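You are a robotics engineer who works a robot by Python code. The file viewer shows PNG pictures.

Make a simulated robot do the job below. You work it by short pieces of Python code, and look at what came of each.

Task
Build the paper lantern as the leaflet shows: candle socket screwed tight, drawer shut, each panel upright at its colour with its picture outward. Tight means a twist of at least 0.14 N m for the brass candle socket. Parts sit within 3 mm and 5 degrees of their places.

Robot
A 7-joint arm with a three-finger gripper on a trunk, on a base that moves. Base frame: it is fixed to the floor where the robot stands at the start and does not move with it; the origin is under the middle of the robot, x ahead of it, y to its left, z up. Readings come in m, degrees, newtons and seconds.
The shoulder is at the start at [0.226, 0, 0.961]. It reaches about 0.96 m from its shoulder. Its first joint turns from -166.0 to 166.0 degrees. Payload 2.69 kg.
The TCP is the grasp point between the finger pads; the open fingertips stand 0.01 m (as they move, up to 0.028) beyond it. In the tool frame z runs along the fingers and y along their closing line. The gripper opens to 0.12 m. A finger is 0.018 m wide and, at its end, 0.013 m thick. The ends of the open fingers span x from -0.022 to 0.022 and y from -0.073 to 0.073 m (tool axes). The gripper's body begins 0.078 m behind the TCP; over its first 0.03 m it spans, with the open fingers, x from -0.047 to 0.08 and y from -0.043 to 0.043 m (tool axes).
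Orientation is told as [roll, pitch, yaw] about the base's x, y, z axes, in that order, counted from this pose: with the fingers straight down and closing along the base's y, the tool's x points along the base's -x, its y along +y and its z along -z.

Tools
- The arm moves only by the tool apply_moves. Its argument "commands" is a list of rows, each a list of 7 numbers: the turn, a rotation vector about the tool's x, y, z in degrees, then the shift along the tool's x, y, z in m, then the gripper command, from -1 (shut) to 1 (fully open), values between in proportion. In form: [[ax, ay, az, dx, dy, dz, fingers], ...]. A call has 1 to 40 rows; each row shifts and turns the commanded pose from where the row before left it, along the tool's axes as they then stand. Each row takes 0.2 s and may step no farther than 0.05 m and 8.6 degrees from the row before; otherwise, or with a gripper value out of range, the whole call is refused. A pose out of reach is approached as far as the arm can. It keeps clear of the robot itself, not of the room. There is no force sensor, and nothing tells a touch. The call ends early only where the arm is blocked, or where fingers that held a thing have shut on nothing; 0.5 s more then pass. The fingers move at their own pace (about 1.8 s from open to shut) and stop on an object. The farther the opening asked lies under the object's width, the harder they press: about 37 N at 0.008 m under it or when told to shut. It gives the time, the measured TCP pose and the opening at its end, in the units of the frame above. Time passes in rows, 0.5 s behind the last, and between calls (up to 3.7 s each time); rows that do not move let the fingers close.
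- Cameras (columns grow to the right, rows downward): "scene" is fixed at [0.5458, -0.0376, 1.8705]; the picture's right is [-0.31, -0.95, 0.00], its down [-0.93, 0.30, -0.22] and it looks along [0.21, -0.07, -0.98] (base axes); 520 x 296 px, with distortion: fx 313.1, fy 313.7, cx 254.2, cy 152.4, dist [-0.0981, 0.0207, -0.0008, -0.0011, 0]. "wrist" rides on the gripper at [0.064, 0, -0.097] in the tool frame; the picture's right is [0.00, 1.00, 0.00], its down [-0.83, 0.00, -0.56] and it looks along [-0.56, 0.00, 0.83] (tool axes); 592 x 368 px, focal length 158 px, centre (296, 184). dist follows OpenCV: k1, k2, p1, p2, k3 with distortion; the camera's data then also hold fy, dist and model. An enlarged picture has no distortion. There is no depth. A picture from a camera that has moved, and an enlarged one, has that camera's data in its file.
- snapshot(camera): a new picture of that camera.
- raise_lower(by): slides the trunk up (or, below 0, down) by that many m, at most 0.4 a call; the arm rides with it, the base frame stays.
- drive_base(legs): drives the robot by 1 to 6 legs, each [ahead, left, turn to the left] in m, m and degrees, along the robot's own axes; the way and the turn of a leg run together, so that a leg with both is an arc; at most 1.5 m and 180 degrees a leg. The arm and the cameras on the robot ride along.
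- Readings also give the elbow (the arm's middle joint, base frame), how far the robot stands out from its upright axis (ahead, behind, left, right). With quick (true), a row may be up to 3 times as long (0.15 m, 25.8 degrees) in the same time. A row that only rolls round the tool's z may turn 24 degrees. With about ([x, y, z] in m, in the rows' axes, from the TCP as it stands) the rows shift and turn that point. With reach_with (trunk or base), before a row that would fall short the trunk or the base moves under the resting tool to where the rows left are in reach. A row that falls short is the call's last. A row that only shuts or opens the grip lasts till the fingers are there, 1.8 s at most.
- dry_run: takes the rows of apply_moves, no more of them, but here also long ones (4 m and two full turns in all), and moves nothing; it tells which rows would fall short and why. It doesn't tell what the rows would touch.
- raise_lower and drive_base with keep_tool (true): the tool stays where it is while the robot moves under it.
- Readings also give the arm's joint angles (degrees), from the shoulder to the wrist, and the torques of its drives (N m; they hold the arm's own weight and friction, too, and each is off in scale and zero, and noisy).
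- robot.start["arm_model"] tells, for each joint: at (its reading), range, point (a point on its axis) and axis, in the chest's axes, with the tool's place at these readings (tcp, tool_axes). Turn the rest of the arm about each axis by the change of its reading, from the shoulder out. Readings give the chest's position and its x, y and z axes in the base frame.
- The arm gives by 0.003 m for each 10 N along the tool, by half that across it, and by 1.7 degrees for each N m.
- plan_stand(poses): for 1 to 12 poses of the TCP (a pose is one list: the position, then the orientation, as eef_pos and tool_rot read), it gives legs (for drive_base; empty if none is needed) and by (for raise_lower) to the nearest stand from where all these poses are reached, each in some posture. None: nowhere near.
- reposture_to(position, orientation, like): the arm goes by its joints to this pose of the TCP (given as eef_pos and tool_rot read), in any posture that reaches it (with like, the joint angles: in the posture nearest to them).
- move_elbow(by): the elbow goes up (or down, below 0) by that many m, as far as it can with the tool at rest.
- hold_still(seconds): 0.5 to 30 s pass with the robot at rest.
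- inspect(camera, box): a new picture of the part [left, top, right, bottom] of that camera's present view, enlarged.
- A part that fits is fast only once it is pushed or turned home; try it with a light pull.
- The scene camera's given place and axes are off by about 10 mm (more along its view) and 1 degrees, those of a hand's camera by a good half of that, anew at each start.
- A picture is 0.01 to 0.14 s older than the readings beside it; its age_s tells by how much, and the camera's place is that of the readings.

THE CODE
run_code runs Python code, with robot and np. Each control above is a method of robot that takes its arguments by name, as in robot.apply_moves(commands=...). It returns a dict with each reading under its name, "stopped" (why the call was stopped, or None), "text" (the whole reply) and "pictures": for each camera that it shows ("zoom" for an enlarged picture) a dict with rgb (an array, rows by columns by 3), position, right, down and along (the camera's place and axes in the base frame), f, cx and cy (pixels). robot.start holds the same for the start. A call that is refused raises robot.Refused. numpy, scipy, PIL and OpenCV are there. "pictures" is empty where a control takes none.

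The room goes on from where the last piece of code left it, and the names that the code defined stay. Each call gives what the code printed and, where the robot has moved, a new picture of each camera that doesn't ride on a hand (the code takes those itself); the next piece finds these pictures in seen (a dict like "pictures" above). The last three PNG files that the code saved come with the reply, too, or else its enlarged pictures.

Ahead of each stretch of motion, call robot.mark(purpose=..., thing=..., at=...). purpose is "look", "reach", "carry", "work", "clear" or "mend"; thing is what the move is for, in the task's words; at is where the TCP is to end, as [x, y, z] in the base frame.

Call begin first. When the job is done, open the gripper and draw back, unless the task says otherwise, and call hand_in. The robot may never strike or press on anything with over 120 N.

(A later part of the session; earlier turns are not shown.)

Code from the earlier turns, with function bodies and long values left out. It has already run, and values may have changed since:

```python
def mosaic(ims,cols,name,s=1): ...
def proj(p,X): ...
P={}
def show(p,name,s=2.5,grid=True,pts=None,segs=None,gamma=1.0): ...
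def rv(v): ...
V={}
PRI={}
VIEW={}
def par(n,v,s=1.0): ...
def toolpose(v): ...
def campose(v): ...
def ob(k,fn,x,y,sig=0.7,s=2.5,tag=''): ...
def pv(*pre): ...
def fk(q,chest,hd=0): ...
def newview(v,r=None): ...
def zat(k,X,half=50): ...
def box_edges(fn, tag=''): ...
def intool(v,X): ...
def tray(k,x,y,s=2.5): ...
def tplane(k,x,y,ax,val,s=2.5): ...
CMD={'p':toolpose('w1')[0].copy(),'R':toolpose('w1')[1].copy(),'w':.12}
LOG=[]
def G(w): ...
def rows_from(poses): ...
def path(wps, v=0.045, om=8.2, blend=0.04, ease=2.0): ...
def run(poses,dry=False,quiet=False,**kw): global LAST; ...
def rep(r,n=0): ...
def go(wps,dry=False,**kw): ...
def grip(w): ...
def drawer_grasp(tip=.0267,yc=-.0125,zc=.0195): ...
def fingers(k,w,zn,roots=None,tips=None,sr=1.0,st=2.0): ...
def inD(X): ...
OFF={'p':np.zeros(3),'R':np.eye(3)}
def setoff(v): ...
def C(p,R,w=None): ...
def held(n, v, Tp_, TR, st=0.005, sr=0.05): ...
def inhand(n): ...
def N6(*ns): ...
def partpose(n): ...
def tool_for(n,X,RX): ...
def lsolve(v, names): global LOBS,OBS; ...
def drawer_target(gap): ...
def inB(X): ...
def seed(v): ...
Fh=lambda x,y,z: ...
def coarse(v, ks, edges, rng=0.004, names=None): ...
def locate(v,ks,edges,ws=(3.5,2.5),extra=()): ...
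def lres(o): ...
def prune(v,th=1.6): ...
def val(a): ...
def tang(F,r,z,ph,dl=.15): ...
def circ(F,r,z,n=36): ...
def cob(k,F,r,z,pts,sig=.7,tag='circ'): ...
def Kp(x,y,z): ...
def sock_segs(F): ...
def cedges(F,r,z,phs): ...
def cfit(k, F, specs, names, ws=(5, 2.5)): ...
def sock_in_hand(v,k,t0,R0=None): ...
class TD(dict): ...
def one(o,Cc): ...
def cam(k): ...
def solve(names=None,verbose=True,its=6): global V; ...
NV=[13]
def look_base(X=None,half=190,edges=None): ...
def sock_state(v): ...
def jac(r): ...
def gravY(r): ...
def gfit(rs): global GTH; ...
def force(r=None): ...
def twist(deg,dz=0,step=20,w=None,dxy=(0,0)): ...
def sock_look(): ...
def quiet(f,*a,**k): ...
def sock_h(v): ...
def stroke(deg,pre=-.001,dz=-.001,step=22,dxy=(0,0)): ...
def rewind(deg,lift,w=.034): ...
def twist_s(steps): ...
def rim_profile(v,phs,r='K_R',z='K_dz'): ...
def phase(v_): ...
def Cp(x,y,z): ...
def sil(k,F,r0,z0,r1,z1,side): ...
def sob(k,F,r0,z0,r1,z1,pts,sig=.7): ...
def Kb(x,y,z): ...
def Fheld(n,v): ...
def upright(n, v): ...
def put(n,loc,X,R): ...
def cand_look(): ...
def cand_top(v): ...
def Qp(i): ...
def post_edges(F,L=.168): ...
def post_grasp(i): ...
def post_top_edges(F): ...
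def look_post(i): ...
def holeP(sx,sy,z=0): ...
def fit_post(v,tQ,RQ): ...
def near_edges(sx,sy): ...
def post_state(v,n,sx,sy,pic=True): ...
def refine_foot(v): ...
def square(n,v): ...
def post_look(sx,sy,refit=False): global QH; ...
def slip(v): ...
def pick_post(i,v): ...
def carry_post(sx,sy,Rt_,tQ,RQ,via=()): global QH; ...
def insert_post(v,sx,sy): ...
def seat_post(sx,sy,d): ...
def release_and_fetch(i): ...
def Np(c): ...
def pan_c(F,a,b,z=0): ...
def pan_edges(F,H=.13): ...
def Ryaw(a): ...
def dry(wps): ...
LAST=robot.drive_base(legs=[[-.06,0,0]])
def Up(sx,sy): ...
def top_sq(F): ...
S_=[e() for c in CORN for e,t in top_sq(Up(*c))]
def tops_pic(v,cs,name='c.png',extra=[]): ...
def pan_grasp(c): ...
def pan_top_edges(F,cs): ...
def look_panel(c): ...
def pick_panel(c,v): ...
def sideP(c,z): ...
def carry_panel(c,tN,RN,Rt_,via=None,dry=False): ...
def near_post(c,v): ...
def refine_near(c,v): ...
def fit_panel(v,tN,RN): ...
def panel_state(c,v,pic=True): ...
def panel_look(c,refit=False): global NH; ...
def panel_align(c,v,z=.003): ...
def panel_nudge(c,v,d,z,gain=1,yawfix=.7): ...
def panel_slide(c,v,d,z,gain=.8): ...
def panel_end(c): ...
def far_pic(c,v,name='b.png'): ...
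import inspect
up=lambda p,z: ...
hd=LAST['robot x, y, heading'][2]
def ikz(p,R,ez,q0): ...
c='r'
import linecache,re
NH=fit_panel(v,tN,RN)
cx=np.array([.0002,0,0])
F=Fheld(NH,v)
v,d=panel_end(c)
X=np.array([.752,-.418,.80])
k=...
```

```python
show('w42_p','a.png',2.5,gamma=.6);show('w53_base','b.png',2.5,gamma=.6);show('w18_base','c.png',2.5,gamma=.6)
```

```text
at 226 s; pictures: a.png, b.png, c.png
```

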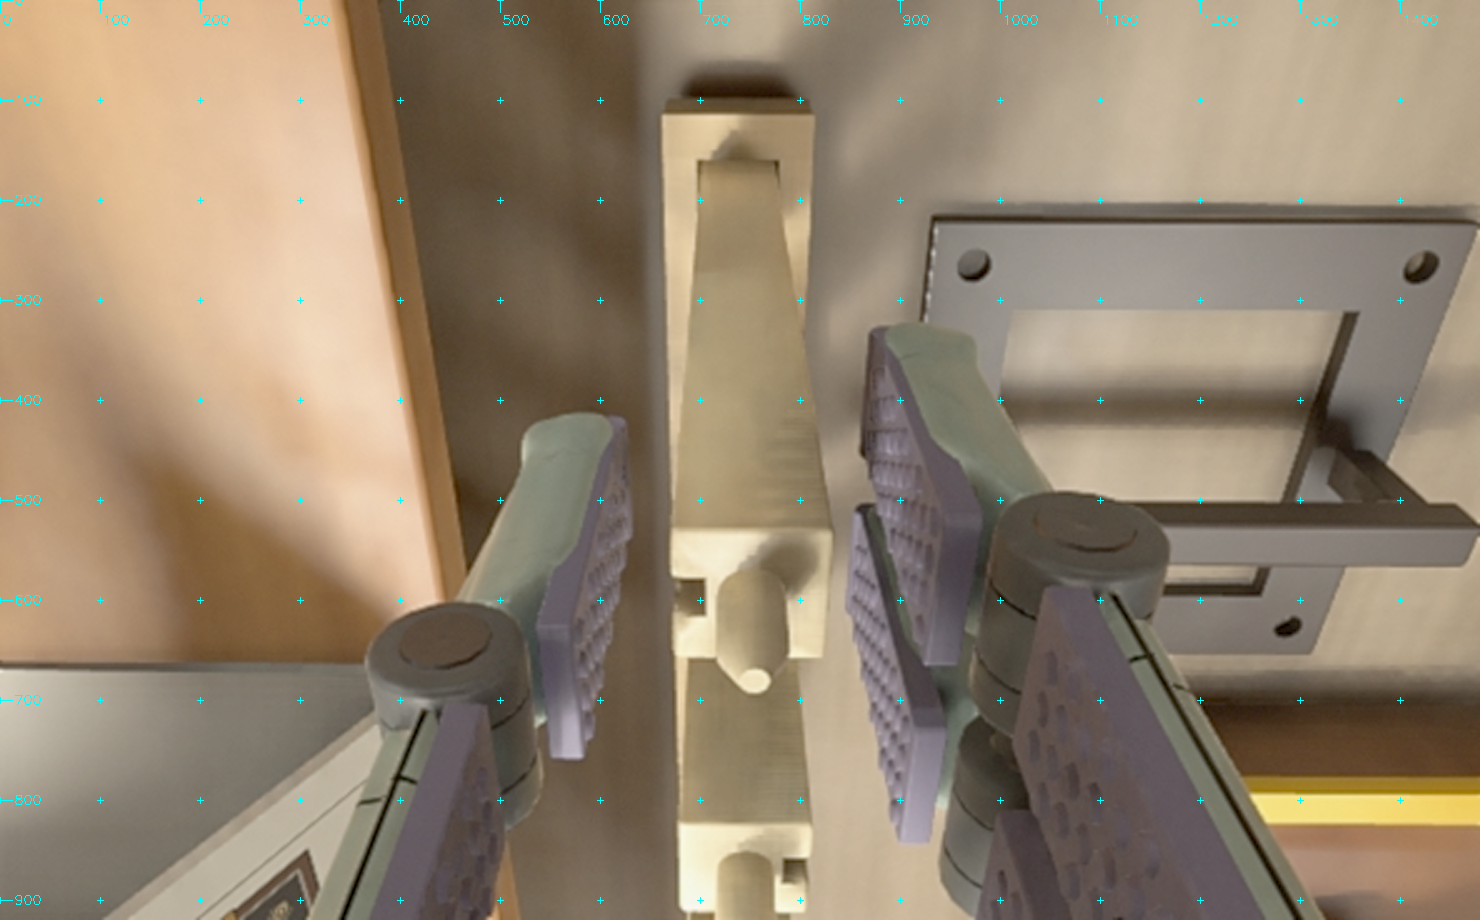

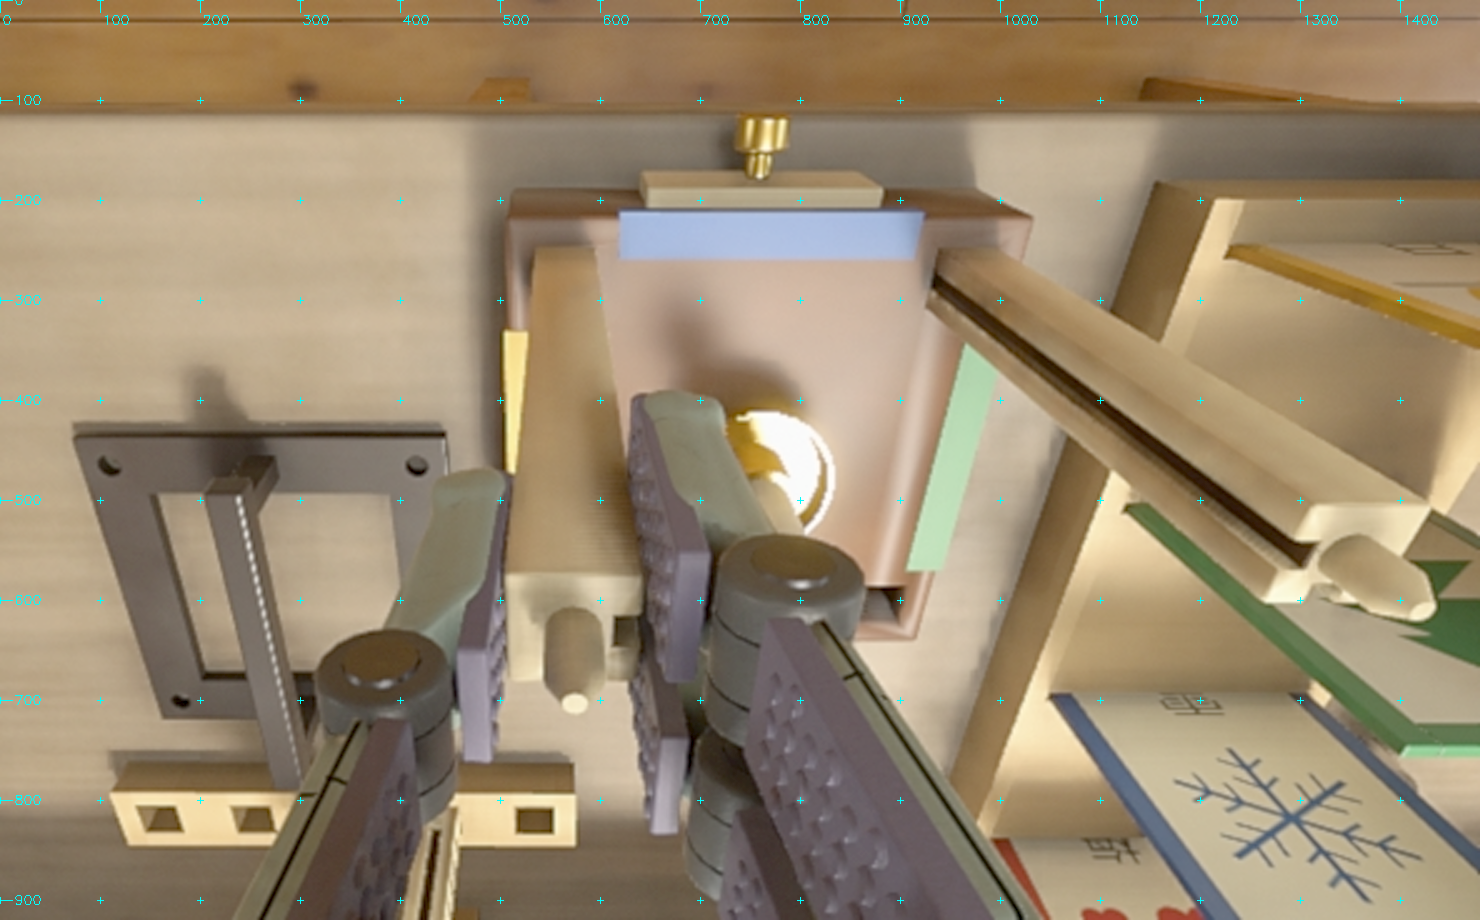

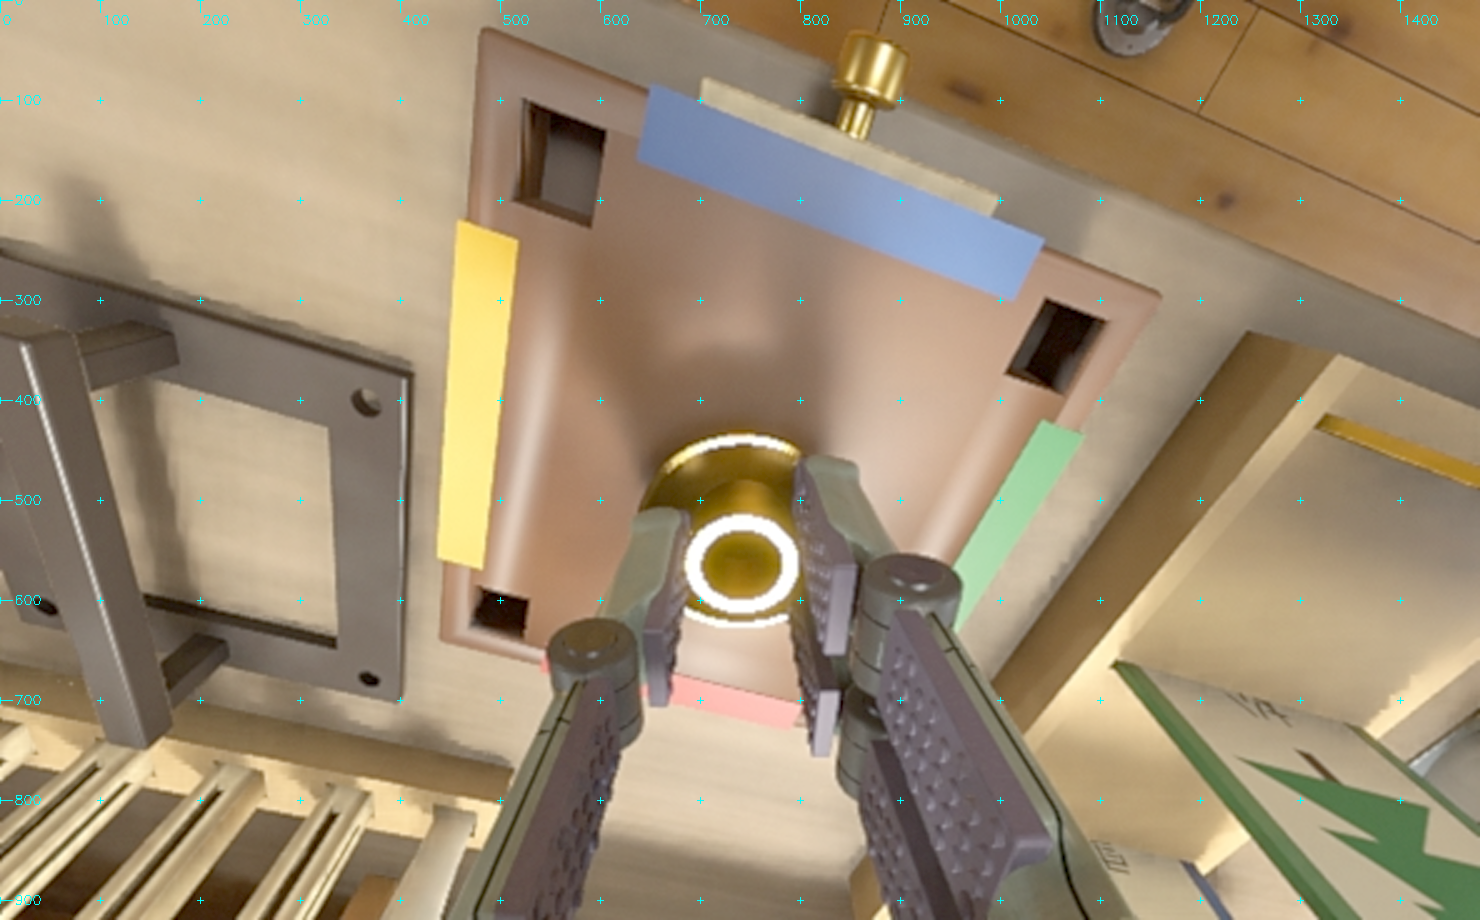

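```python
for n,x,s in [('T.x',.752,1),('T.y',-.418,1),('T.z',.788,.002),('T_th',.008,1),('T_o',.072,1),('T_i',.048,1),('T_L',.07,1),('T_w',.005,1),('T_h',.06,1),('T_b',.048,1),('T_p',.06,.0002)]:
    assert n not in V,n
    par(n,x,s)
def Tf(x,y,z): return np.array([V['T.x'],V['T.y'],V['T.z']])+rv([0,0,V['T_th']])@np.array([x,y,z])
def tq(n,a,b): return lambda:Tf(a*V[n],b*V[n],0)
def th_(a,b,n='T_h'): return lambda:Tf(a*V['T_L'],b*V['T_w'],V[n])
D_={'w42_p':[(tq('T_o',1,-1),935,221),(tq('T_o',-1,-1),1478,224),(tq('T_o',-1,1),1311,653),(tq('T_p',1,-1),974,264),(tq('T_p',-1,-1),1421,266),(tq('T_p',-1,1),1288,627),(tq('T_i',1,-1),1010,310),(tq('T_i',-1,-1),1360,312),(tq('T_i',-1,1),1262,595),(th_(-1,1),1466,564),(th_(-1,-1,'T_b'),1456,504)],
'w53_base':[(tq('T_o',-1,-1),75,436),(tq('T_o',-1,1),445,435),(tq('T_o',1,-1),163,718),(tq('T_p',-1,-1),109,465),(tq('T_p',-1,1),417,465),(tq('T_p',1,-1),181,701),(tq('T_i',-1,-1),150,493),(tq('T_i',1,-1),196,682),(th_(-1,-1),205,490),(th_(-1,1),240,490),(th_(1,-1),273,788),(th_(1,1),300,788)],
'w18_base':[(tq('T_o',-1,1),411,377),(tq('T_o',1,1),398,702),(tq('T_p',-1,1),366,402),(tq('T_p',1,1),369,679),(tq('T_p',1,-1),46,607),(th_(-1,1),24,343),(th_(1,1),146,748),(th_(1,-1),107,741),(th_(-1,1,'T_b'),75,333),(th_(1,1,'T_b'),172,725)]}
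for k,L_ in D_.items():
    for f_,x,y in L_: ob(k,f_,x,y,1.0,tag='T')
TN=['T.x','T.y','T.z','T_th','T_o','T_i','T_L','T_w','T_h','T_b','T_p']
lsolve(['w42','w53','w18'],TN);pv('T')
def frame_edges(F):
    o=lambda a,b,c:F((2*a-1)*V['T_o'],(2*b-1)*V['T_o'],(c-1)*.008)
    i=lambda a,b,c:F((2*a-1)*V['T_i'],(2*b-1)*V['T_i'],(c-1)*.008)
    h=lambda a,b,c:F((2*a-1)*V['T_L'],(2*b-1)*V['T_w'],V['T_h'] if c else V['T_b'])
    return box_edges(o,'o')+box_edges(i,'i')+box_edges(h,'h')
sg=[e() for e,t in frame_edges(Tf)]
mosaic([show(k,None,1.25,False,segs=sg,gamma=.6) for k in('w42_p','w53_base','w18_base','w83_base')],2,'a.png')
zat('s80_l8',[1.0,-.33,.99],44);show('s80_l8','b.png',2,False)
show('w83_p','c.png',2,False)
```

```text
Traceback (most recent call last):
  File "code131", line 2, in <module>
    assert n not in V,n
           ^^^^^^^^^^
AssertionError: T_th
at 226 s; pictures: none, as the robot has not moved
```

```python
for n,x,s in [('TF.x',.752,1),('TF.y',-.418,1),('TF.z',.788,.002),('TF_th',.008,1),('TF_o',.072,1),('TF_i',.048,1),('TF_L',.07,1),('TF_w',.005,1),('TF_h',.06,1),('TF_b',.048,1),('TF_p',.06,.0002)]:
    par(n,x,s)
print([n for n in('Tf','tq','th_','sg','D_','TN') if n in globals()])
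def TFf(x,y,z): return np.array([V['TF.x'],V['TF.y'],V['TF.z']])+rv([0,0,V['TF_th']])@np.array([x,y,z])
def tq_(n,a,b): return lambda:TFf(a*V['TF_'+n],b*V['TF_'+n],0)
def th_(a,b,n='h'): return lambda:TFf(a*V['TF_L'],b*V['TF_w'],V['TF_'+n])
DF_={'w42_p':[(tq_('o',1,-1),935,221),(tq_('o',-1,-1),1478,224),(tq_('o',-1,1),1311,653),(tq_('p',1,-1),974,264),(tq_('p',-1,-1),1421,266),(tq_('p',-1,1),1288,627),(tq_('i',1,-1),1010,310),(tq_('i',-1,-1),1360,312),(tq_('i',-1,1),1262,595),(th_(-1,1),1466,564),(th_(-1,-1,'b'),1456,504)],
'w53_base':[(tq_('o',-1,-1),75,436),(tq_('o',-1,1),445,435),(tq_('o',1,-1),163,718),(tq_('p',-1,-1),109,465),(tq_('p',-1,1),417,465),(tq_('p',1,-1),181,701),(tq_('i',-1,-1),150,493),(tq_('i',1,-1),196,682),(th_(-1,-1),205,490),(th_(-1,1),240,490),(th_(1,-1),273,788),(th_(1,1),300,788)],
'w18_base':[(tq_('o',-1,1),411,377),(tq_('o',1,1),398,702),(tq_('p',-1,1),366,402),(tq_('p',1,1),369,679),(tq_('p',1,-1),46,607),(th_(-1,1),24,343),(th_(1,1),146,748),(th_(1,-1),107,741),(th_(-1,1,'b'),75,333),(th_(1,1,'b'),172,725)]}
for k,L_ in DF_.items():
    for f_,x,y in L_: ob(k,f_,x,y,1.0,tag='T')
TFN=['TF.x','TF.y','TF.z','TF_th','TF_o','TF_i','TF_L','TF_w','TF_h','TF_b','TF_p']
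lsolve(['w42','w53','w18'],TFN);pv('TF')
def frame_edges(F):
    o=lambda a,b,c:F((2*a-1)*V['TF_o'],(2*b-1)*V['TF_o'],(c-1)*.008)
    i=lambda a,b,c:F((2*a-1)*V['TF_i'],(2*b-1)*V['TF_i'],(c-1)*.008)
    h=lambda a,b,c:F((2*a-1)*V['TF_L'],(2*b-1)*V['TF_w'],V['TF_h'] if c else V['TF_b'])
    return box_edges(o,'o')+box_edges(i,'i')+box_edges(h,'h')
sg_=[e() for e,t in frame_edges(TFf)]
mosaic([show(k,None,1.25,False,segs=sg_,gamma=.6) for k in('w42_p','w53_base','w18_base','w83_base')],2,'a.png')
show('s0_leaf','b.png',2.5,False)
show('w83_p','c.png',2,False)
```

```text
[]
rms 0.76 n 160
TF.x=0.7520(0.2)  TF.y=-0.4193(0.2)  TF.z=0.7849(0.3)  TF_th=0.0069(1.9)  TF_o=0.0719(0.2)  TF_i=0.0481(0.3)  TF_L=0.0714(0.3)  TF_w=0.0060(0.3)  TF_h=0.0458(0.5)  TF_b=0.0336(0.6)  TF_p=0.0602(0.1)
at 226 s; pictures: a.png, b.png, c.png
```

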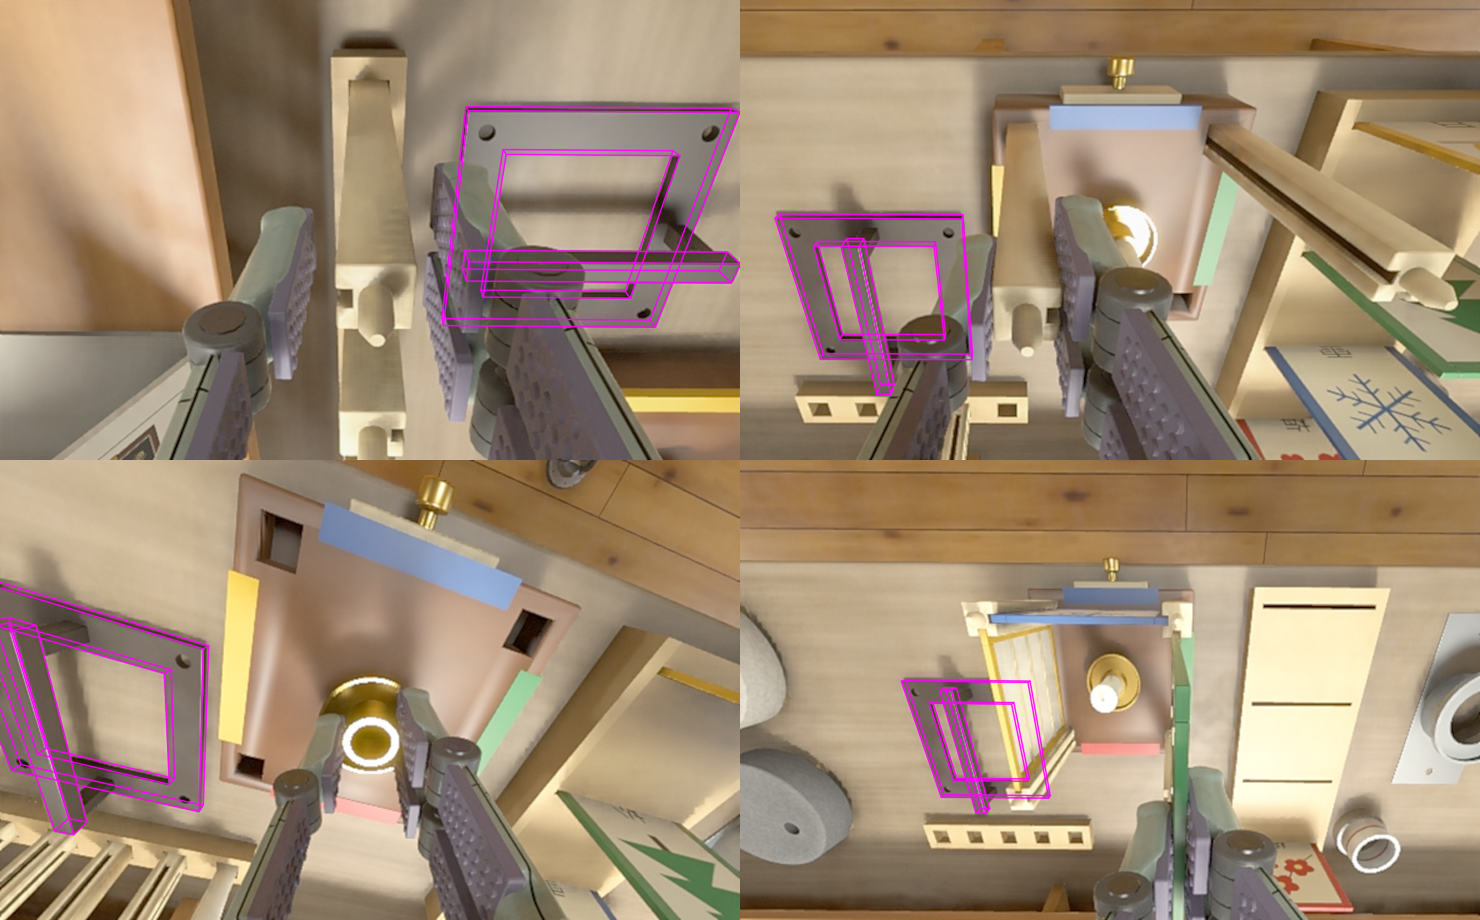

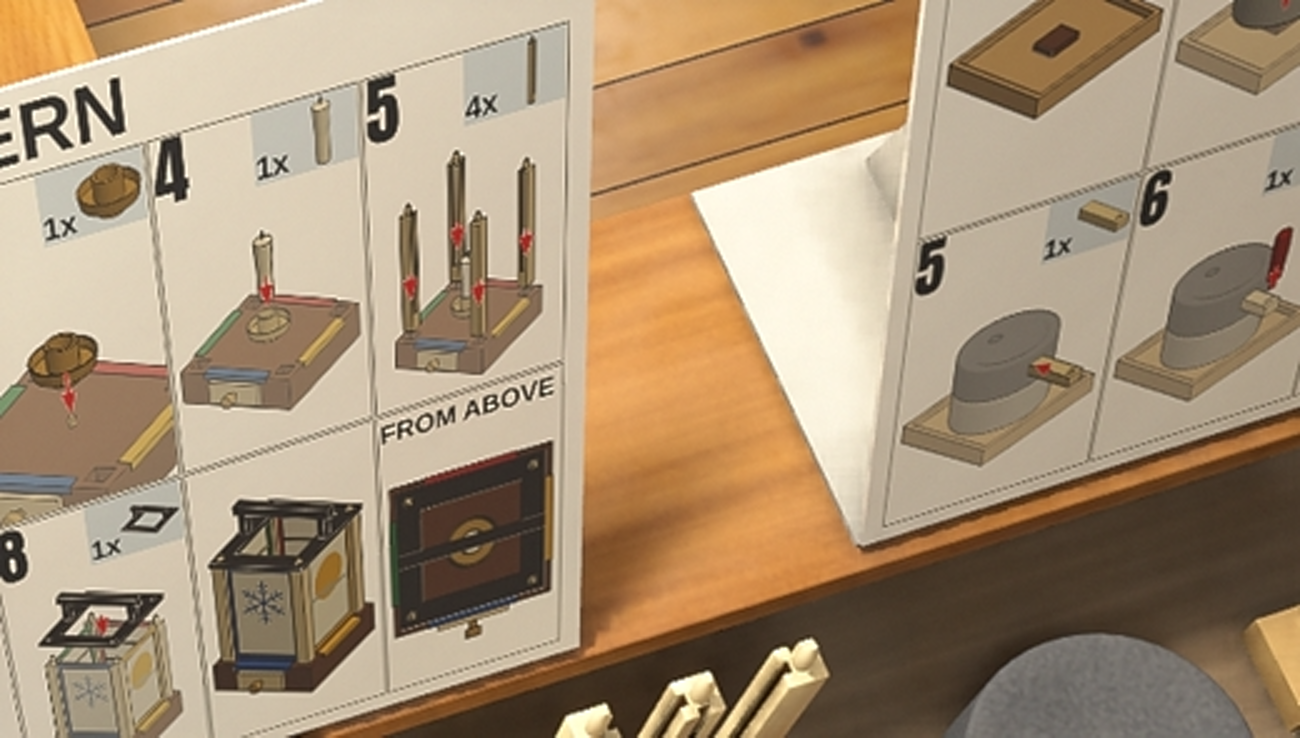

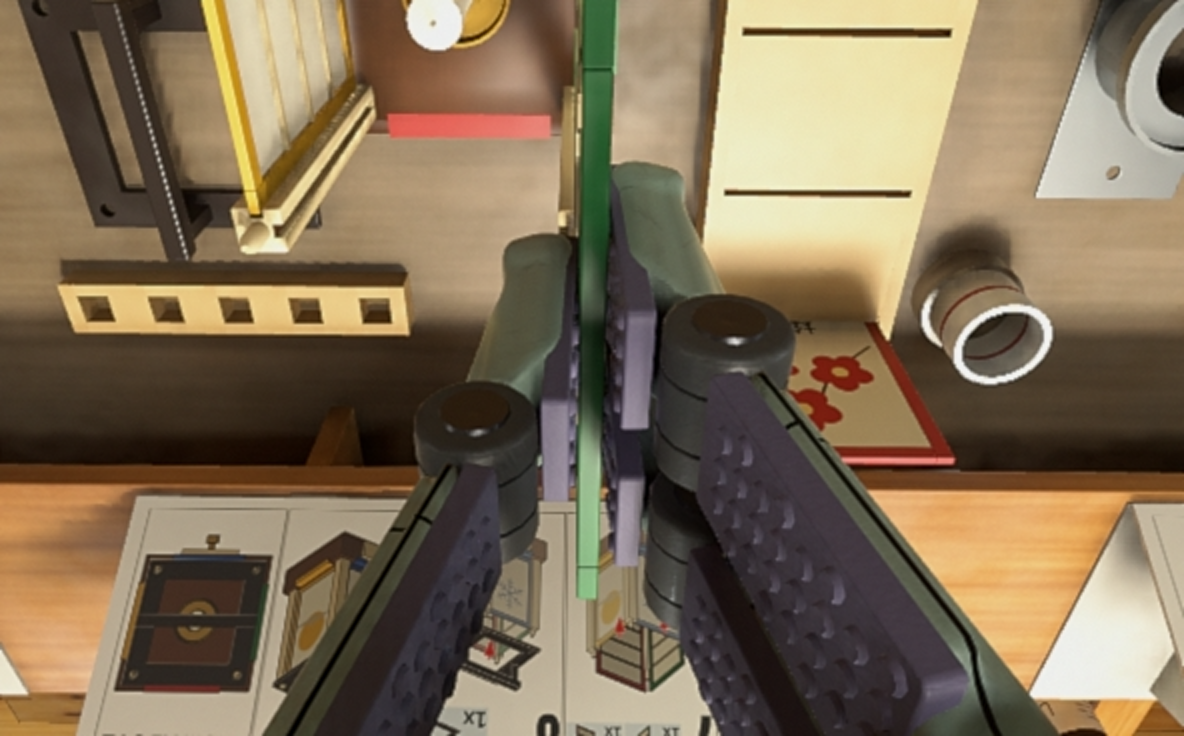

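```python
gT=TFf(0,0,(V['TF_h']+V['TF_b'])/2+.011);print(gT)
q0=np.array(LAST['joint angles']);ch=np.array(LAST['chest position'])
pins=[Up(a,b)(0,0,.016) for a in(1,-1) for b in(1,-1)]
def segd(a,b,p): t=np.clip((p-a)@(b-a)/((b-a)@(b-a)),0,1);return np.linalg.norm(a+t*(b-a)-p)
def clear_(q,ch):
    pts=fk(np.array(q),ch,hd)[2];return pts[3].round(3),pts[5].round(3),[round(segd(pts[3],pts[5],p),3) for p in pins]
print(fk(q0,ch,hd)[2].round(3))
for ez in(1.0,1.05,1.1,1.15,1.2):
    q=q0.copy();q[6]=-100
    q,e=ikz(gT,Ryaw(180),ez,q);print(ez,q.round(0),clear_(q,ch))
# elbow heights that the arm chose earlier at low poses
for cm,r in LOG:
    if r['eef_pos'][2]<.93 or r['eef_pos'][1]<-.36: print(np.round(r['eef_pos'],2),round(r['tool_rot'][2]),np.round(r['elbow'],2),end=' | ')
```

```text
[ 0.752  -0.4193  0.8356]
[[ 0.344 -0.03   1.132]
 [ 0.344 -0.03   1.032]
 [ 0.431  0.021  1.07 ]
 [ 0.649  0.108  1.169]
 [ 0.697  0.     1.196]
 [ 0.73  -0.241  1.222]
 [ 0.73  -0.241  1.152]]
1.0 [  1.  84.  78.  88.  97. 102. -88.] (array([ 0.702, -0.068,  1.   ]), array([ 0.752, -0.419,  1.071]), [np.float64(0.024), np.float64(0.046), np.float64(0.11), np.float64(0.132)])
1.05 [ -1.  93.  87.  88.  87.  93. -88.] (array([ 0.704, -0.061,  1.05 ]), array([ 0.752, -0.419,  1.071]), [np.float64(0.057), np.float64(0.063), np.float64(0.124), np.float64(0.14)])
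1.1 [ -0. 102.  96.  88.  78.  84. -87.] (array([ 0.698, -0.063,  1.1  ]), array([ 0.752, -0.419,  1.071]), [np.float64(0.09), np.float64(0.08), np.float64(0.139), np.float64(0.147)])
1.15 [  2. 111. 106.  88.  68.  75. -85.] (array([ 0.683, -0.073,  1.15 ]), array([ 0.752, -0.419,  1.071]), [np.float64(0.123), np.float64(0.095), np.float64(0.157), np.float64(0.153)])
1.2 [  6. 121. 120.  88.  55.  66. -79.] (array([ 0.657, -0.095,  1.2  ]), array([ 0.752, -0.419,  1.071]), [np.float64(0.156), np.float64(0.109), np.float64(0.176), np.float64(0.159)])
[ 0.87 -0.17  0.86] 22 [0.71 0.15 1.11] | [ 0.88 -0.17  0.82] 22 [0.71 0.15 1.09] | [ 0.88 -0.17  0.82] 22 [0.71 0.15 1.09] | [ 0.5  -0.27  0.83] 90 [ 0.74 -0.09  1.14] | [ 0.5  -0.27  0.83] 90 [ 0.75 -0.09  1.14] | [ 0.51 -0.27  0.83] 90 [ 0.74 -0.08  1.14] | [ 0.57 -0.27  0.83] 90 [ 0.75 -0.05  1.14] | [ 0.57 -0.27  0.83] 90 [ 0.75 -0.04  1.14] | [ 0.57 -0.27  0.83] 90 [ 0.75 -0.04  1.14] | [ 0.57 -0.27  0.83] 90 [ 0.75 -0.04  1.14] | [0.87 0.3  0.86] 90 [0.51 0.32 1.06] | [0.86 0.3  0.83] 90 [0.5  0.31 1.05] | [0.86 0.3  0.83] 90 [0.5  0.31 1.05] | [ 0.67 -0.24  0.9 ] -122 [0.71 0.12 1.15] | [ 0.67 -0.24  0.88] -122 [0.72 0.12 1.15] | [ 0.67 -0.24  0.88] -122 [0.71 0.11 1.14] | [ 0.67 -0.24  0.88] -122 [0.72 0.12 1.14] | [ 0.67 -0.24  0.88] 128 [0.74 0.11 1.07] | [ 0.67 -0.24  0.88] 18 [0.74 0.11 1.06] | [ 0.67 -0.24  0.88] -86 [0.74 0.11 1.05] | [ 0.67 -0.24  0.88] -87 [0.74 0.11 1.05] | [ 0.67 -0.24  0.88] -124 [0.71 0.11 1.16] | [ 0.67 -0.24  0.88] -124 [0.71 0.11 1.16] | [ 0.67 -0.24  0.88] -86 [0.74 0.11 1.05] | [ 0.67 -0.24  0.88] -86 [0.74 0.11 1.06] | [ 0.67 -0.24  0.88] -124 [0.71 0.11 1.16] | [ 0.67 -0.24  0.88] -124 [0.71 0.11 1.16] | [ 0.67 -0.24  0.88] -86 [0.73 0.11 1.05] | [ 0.67 -0.24  0.88] -86 [0.74 0.11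 1.06] | [ 0.67 -0.24  0.88] -124 [0.71 0.11 1.15] | [ 0.67 -0.24  0.88] -124 [0.71 0.11 1.15] | [ 0.67 -0.24  0.88] -86 [0.74 0.11 1.05] | [ 0.67 -0.24  0.88] -87 [0.74 0.11 1.05] | [ 0.67 -0.24  0.88] -124 [0.7  0.12 1.17] | [ 0.67 -0.24  0.88] -124 [0.7  0.12 1.17] | [ 0.67 -0.24  0.88] 148 [0.73 0.11 1.1 ] | [ 0.67 -0.24  0.88] 134 [0.73 0.11 1.09] | [ 0.67 -0.24  0.88] 104 [0.73 0.11 1.08] | [ 0.67 -0.24  0.88] 79 [0.74 0.11 1.06] | [ 0.67 -0.24  0.88] 78 [0.73 0.11 1.06] | [ 0.67 -0.24  0.88] 77 [0.73 0.11 1.06] | [ 0.67 -0.24  0.86] 77 [0.74 0.11 1.06] | [ 0.67 -0.24  0.86] 77 [0.74 0.11 1.06] | [ 0.67 -0.24  0.86] 73 [0.74 0.11 1.05] | [ 0.67 -0.24  0.86] 72 [0.74 0.11 1.05] | [ 0.86 -0.3   0.89] -55 [0.73 0.13 1.02] | [ 0.87 -0.31  0.86] -55 [0.73 0.13 1.06] | [ 0.87 -0.31  0.86] -55 [0.73 0.13 1.06] | [ 0.66 -0.24  0.92] 9 [0.73 0.06 1.17] | [ 0.66 -0.24  0.92] 9 [0.73 0.06 1.17] | [ 0.66 -0.24  0.92] 10 [0.72 0.06 1.17] | [ 0.66 -0.24  0.92] 9 [0.73 0.06 1.17] | [ 0.66 -0.24  0.92] 9 [0.72 0.06 1.17] | [ 0.66 -0.24  0.92] 9 [0.72 0.06 1.17] | [ 0.66 -0.24  0.92] 9 [0.72 0.06 1.17] | [ 0.88 -0.5   1.  ] 90 [ 0.7  -0.2   1.15] | [ 0.88 -0.5   0.97] 90 [ 0.72 -0.18  1.14] | [ 0.88 -0.5   0.97] 90 [ 0.72 -0.18  1.14] | [ 0.87 -0.45  0.97] 90 [ 0.74 -0.12  1.14] | [ 0.88 -0.45  0.97] 90 [ 0.73 -0.13  1.15] | [ 0.88 -0.41  0.97] 90 [ 0.74 -0.08  1.16] | [ 0.88 -0.41  0.97] 90 [ 0.74 -0.07  1.16] |
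at 226 s; pictures: none, as the robot has not moved
```

```python
pts=fk(q0,ch,hd)[2]
zat('s97_arm',(pts[3]+pts[5])/2,110)
u=pts[5]-pts[3];u/=np.linalg.norm(u);n_=np.cross(u,pts[5]-campose('s')[0]);n_/=np.linalg.norm(n_)
show('s97_arm','a.png',2.5,False,segs=[(pts[3]+n_*r,pts[5]+n_*r) for r in(-.04,0,.04)])
show('s0_arm','b.png',2.5,False)
```

```text
at 226 s; pictures: a.png, b.png
```

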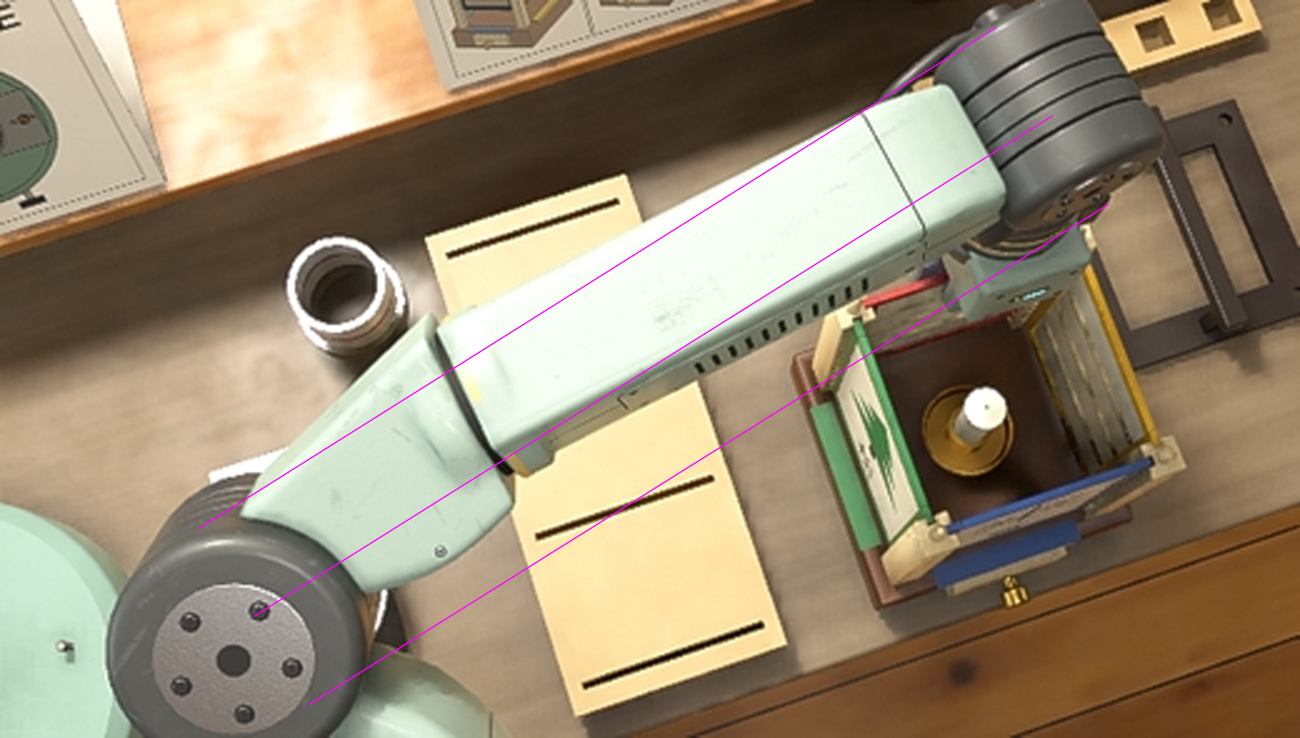

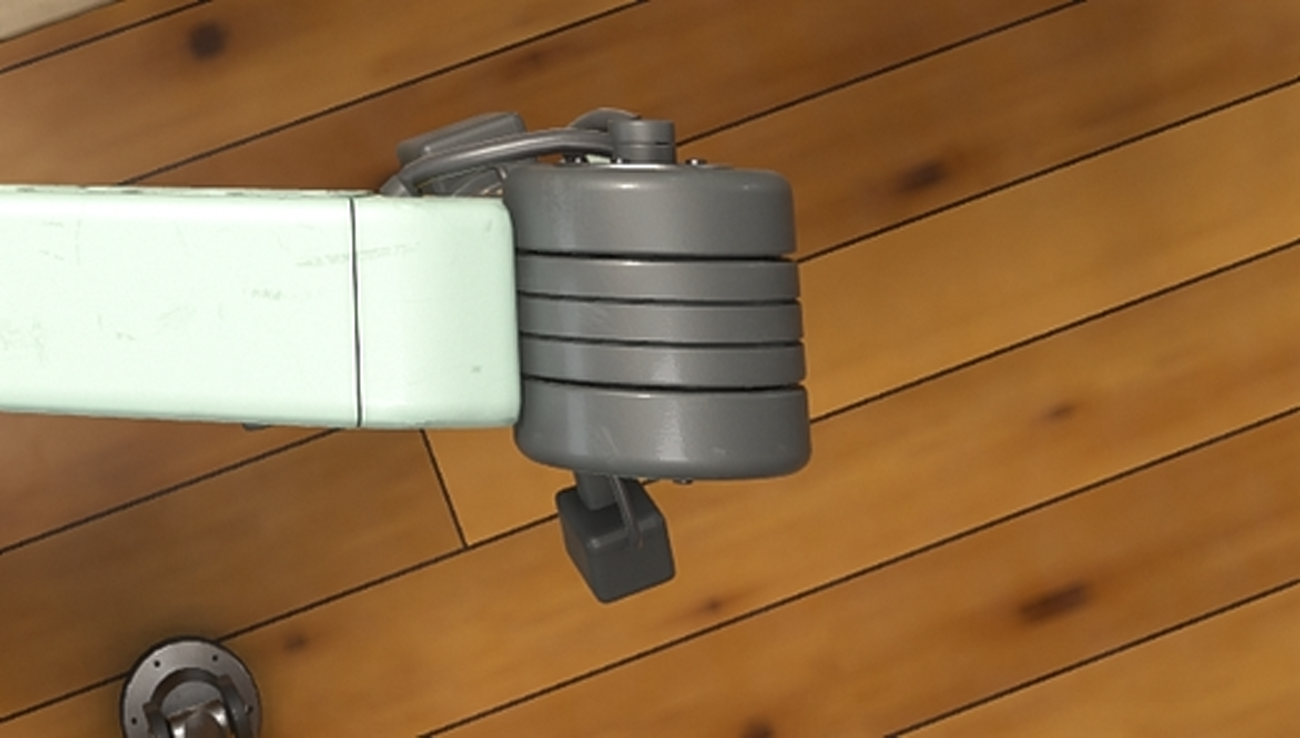

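```python
robot.mark(purpose='clear',thing='red panel',at=[0.729,-0.242,1.068])
dp=np.array([-.0012,-.0008,.002])
run([(CMD['p']+dp,CMD['R'],0),(CMD['p']+dp,CMD['R'],.026)])
OFF['p']=np.array([.0003,-.0005,.0003]);OFF['R']=np.eye(3)
gT=TFf(0,0,(V['TF_h']+V['TF_b'])/2+.013);R=Ryaw(180)
robot.mark(purpose='reach',thing='top frame',at=gT.tolist())
p0=CMD['p'].copy()
go([(np.array([p0[0],p0[1],1.068]),None,.026),C([gT[0],gT[1],1.062],R,.036),C(gT+[0,0,.055],R,.036)],blend=[.02,.035],v=.04,ease=3)
print(clear_(LAST['joint angles'],LAST['chest position']))
FE=lambda F:[(e,t) for e,t in frame_edges(F) if t[1]!='z' and t[-1]=='1']
def look_frame():
    NV[0]+=1;v='w%d'%NV[0];quiet(newview,v);k=v+'_p';seed(v)
    zat(k,TFf(.025,0,0),150)
    for a in'xy': PRI[v+'t.'+a]=(0,.0015)
    locate(v,[k],FE(TFf));setoff(v);print('bar in tool',intool(v,TFf(0,0,.0397))*1000,'axis',(toolpose(v)[1].T@rv([0,0,V['TF_th']]))[:,0])
    show(k,'a.png',2.5,segs=[e() for e,t in FE(TFf)],gamma=.7);return v
v=look_frame()
```

```text
rows 2 t 226.6 eef [0.7288, -0.2399, 0.9855] [0.1, -0.1, -89.7] err mm [1.1 2.  1. ] deg [-0.1  -0.1  -0.15] open 0.0262
   q [-30.3, 111.1, 75.5, 108.6, 65.4, 96.0, -172.5] tau [1.15, 15.49, -9.73, -3.97, -0.08, 0.0, -0.1] elbow [0.6458, 0.1082, 1.1663] chest z 1.0315
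rows 21 t 231.3 eef [0.7529, -0.4195, 0.8915] [0.0, -0.1, -179.7] err mm [ 1.2 -0.7 -0.8] deg [-0.    0.1  -0.19] open 0.0363
   q [-0.2, 99.5, 86.1, 86.3, 80.7, 94.5, -87.1] tau [0.49, 20.5, -10.78, -1.56, 0.05, -0.12, -0.18] elbow [0.6986, -0.0615, 1.0943] chest z 1.0317
(array([ 0.699, -0.064,  1.093]), array([ 0.754, -0.42 ,  1.127]), [np.float64(0.104), np.float64(0.115), np.float64(0.148), np.float64(0.168)])
rms 1.27 n 18
edges 10 kept 9
true-cmd [ 1.89 -1.89 -1.64] [ 0.15 -0.02 -0.1 ]
bar in tool [-1.6078 -1.2306 66.0965] axis [1.     0.     0.0004]
at 231 s; pictures: scene, a.png
```

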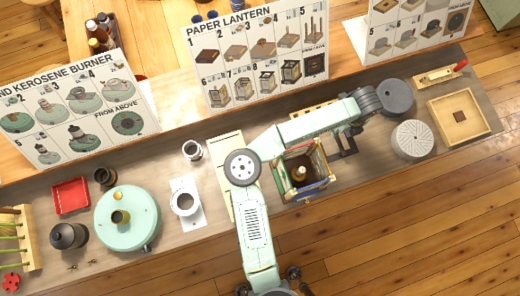

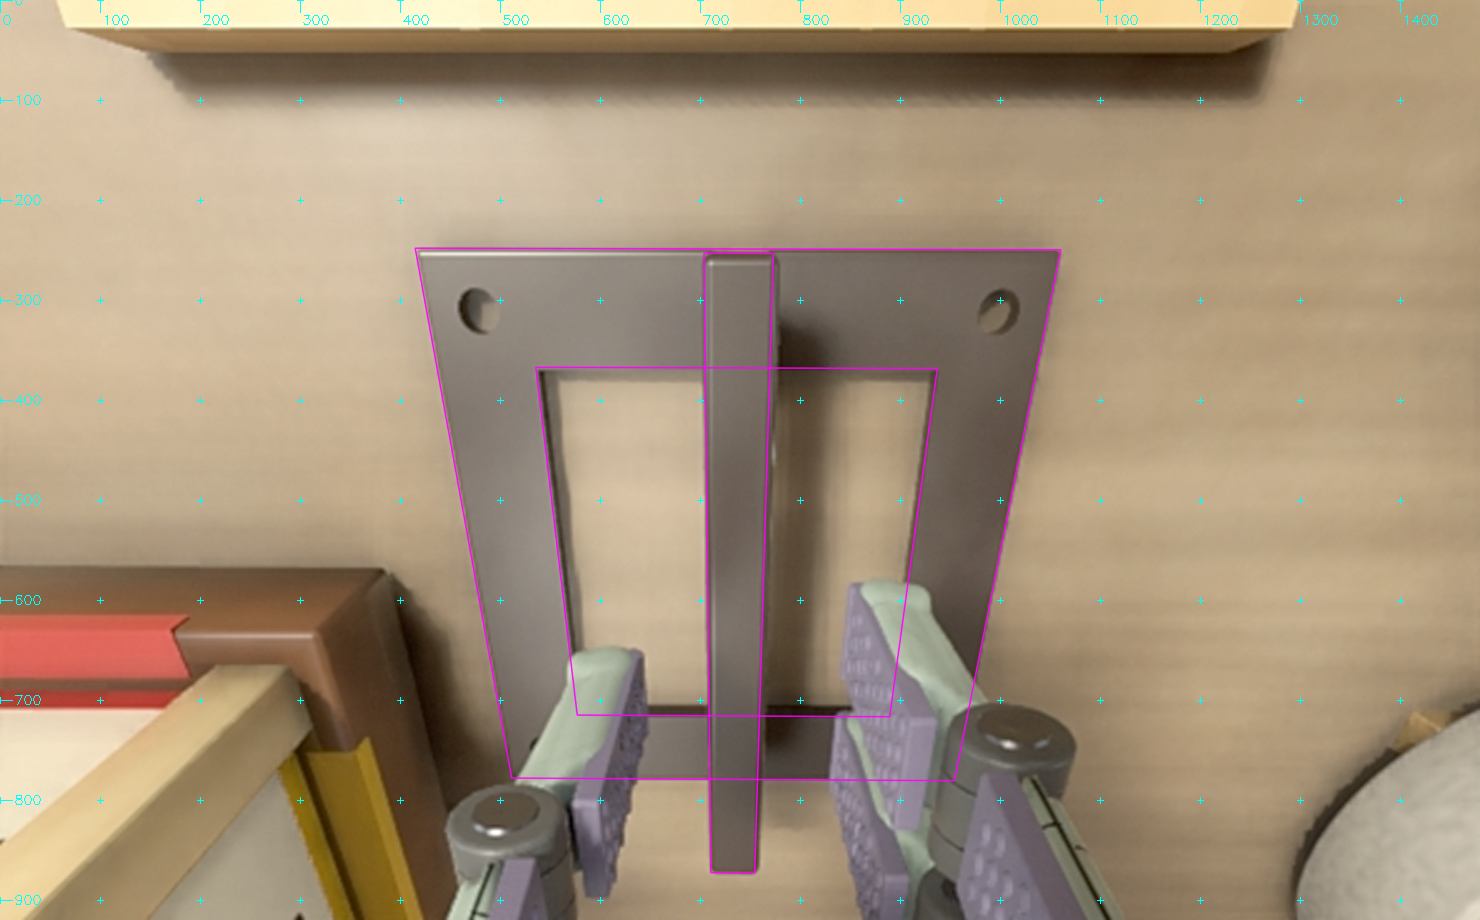

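```python
r=robot.move_elbow(by=.07);print(r['stopped'],r['elbow'],r['eef_pos'],r['tool_rot']);LAST=r
v=look_frame()
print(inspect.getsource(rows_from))
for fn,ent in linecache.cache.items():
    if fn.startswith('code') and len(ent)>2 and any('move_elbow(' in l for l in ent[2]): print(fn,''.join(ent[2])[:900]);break
print(r['text'])
```

```text
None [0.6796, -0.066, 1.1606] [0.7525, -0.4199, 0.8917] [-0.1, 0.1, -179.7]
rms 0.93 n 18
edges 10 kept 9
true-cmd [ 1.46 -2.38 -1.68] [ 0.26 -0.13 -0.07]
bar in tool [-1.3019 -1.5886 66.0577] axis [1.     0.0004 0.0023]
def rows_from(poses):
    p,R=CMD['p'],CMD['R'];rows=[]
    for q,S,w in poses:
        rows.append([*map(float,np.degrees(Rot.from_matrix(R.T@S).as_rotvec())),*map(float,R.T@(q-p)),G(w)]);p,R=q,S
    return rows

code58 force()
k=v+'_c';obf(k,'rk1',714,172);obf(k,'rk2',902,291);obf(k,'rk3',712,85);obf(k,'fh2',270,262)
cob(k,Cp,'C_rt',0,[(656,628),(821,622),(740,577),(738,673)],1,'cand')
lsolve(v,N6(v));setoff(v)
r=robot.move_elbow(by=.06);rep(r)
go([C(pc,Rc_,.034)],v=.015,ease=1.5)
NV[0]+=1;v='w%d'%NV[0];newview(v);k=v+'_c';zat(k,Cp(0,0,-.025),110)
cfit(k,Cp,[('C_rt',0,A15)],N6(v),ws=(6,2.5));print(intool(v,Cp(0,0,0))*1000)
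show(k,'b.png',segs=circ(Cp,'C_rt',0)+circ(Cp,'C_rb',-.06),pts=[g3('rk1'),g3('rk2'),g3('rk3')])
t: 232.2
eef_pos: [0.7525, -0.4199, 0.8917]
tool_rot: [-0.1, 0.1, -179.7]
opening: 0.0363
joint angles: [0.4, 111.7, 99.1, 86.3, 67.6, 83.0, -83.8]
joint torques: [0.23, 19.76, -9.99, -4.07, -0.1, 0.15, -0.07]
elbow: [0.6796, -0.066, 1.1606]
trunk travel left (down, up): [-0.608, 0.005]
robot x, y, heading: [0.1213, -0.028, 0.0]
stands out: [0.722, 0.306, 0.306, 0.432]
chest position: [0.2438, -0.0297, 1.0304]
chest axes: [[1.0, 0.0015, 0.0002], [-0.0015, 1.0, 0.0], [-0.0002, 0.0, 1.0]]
at 232 s; pictures: scene, a.png
```

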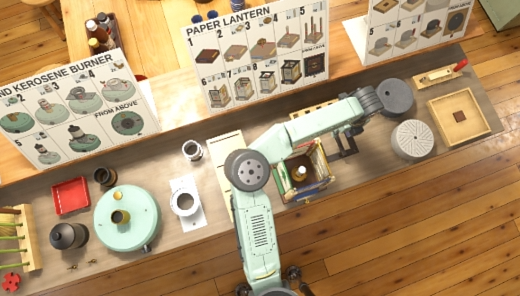

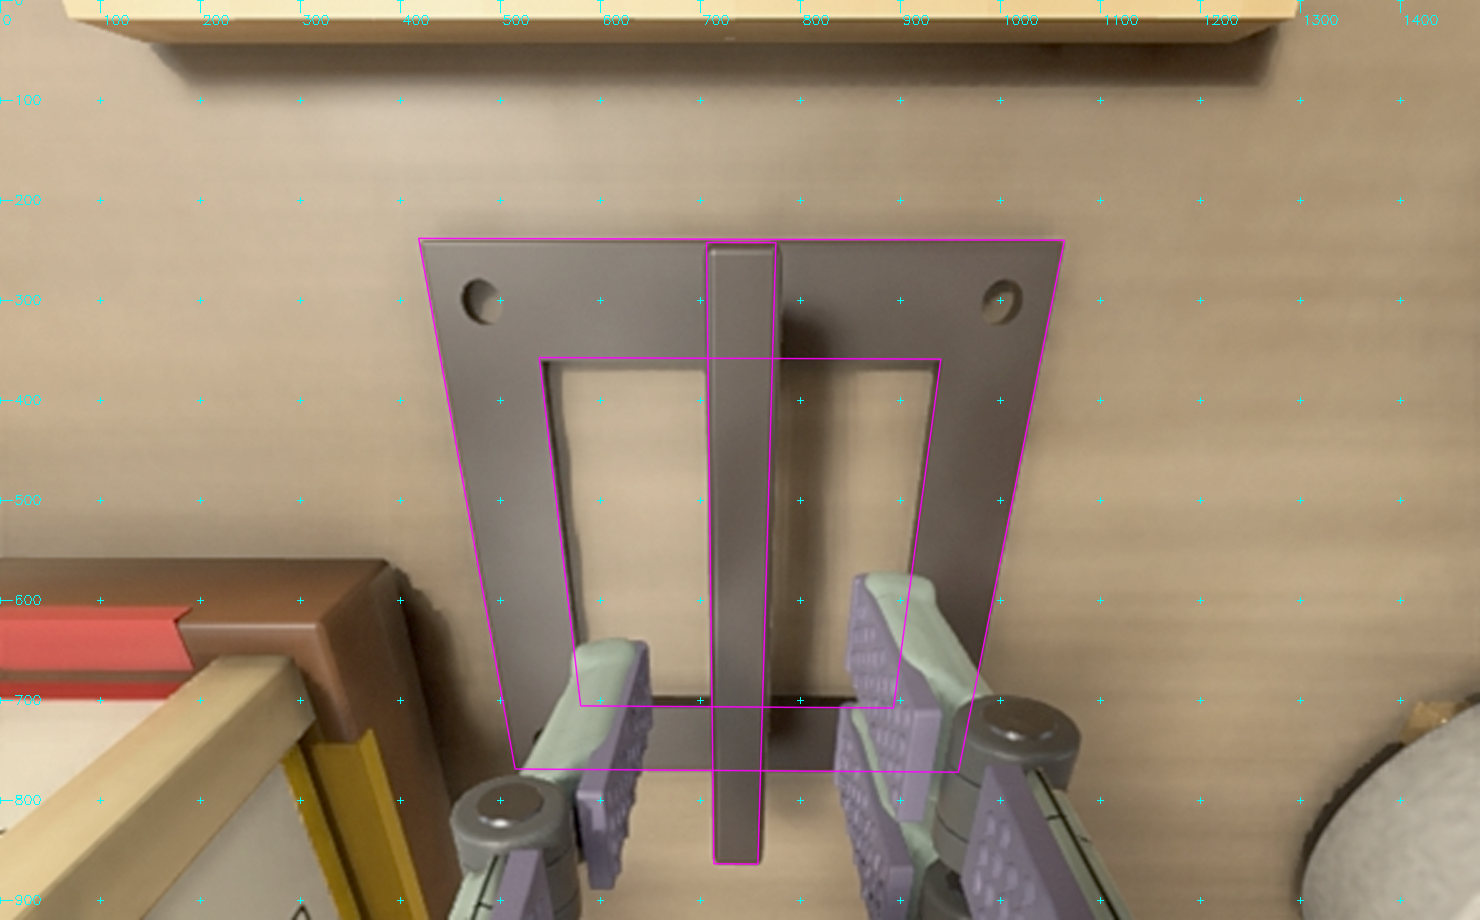

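```python
t=intool(v,TFf(0,0,.0397));Rv=toolpose(v)[1]
go([(CMD['p']+Rv@np.array([t[0]*.7,t[1]*.6,t[2]-.0125]),None,.03)],v=.018,ease=2)
print(clear_(LAST['joint angles'],LAST['chest position']));force()
v=look_frame()
```

```text
rows 5 t 233.6 eef [0.7516, -0.4179, 0.8395] [0.0, 0.0, -179.7] err mm [ 0.7 -0.3  0.8] deg [-0.    0.   -0.19] open 0.0303
   q [0.1, 105.7, 99.9, 88.5, 73.8, 80.9, -86.1] tau [0.79, 21.02, -10.38, -2.78, 0.02, -0.03, -0.17] elbow [0.6919, -0.0669, 1.1241] chest z 1.0309
(array([ 0.692, -0.065,  1.122]), array([ 0.751, -0.419,  1.075]), [np.float64(0.106), np.float64(0.089), np.float64(0.148), np.float64(0.151)])
force by hand [ 0.  -0.1  0.2] twist -0.062
rms 1.17 n 12
edges 7 kept 6
true-cmd [ 0.97 -2.1   0.11] [ 0.23  0.02 -0.1 ]
bar in tool [ 0.1307 -0.358  14.2906] axis [ 1.     -0.0001 -0.0002]
at 234 s; pictures: scene, a.png
```

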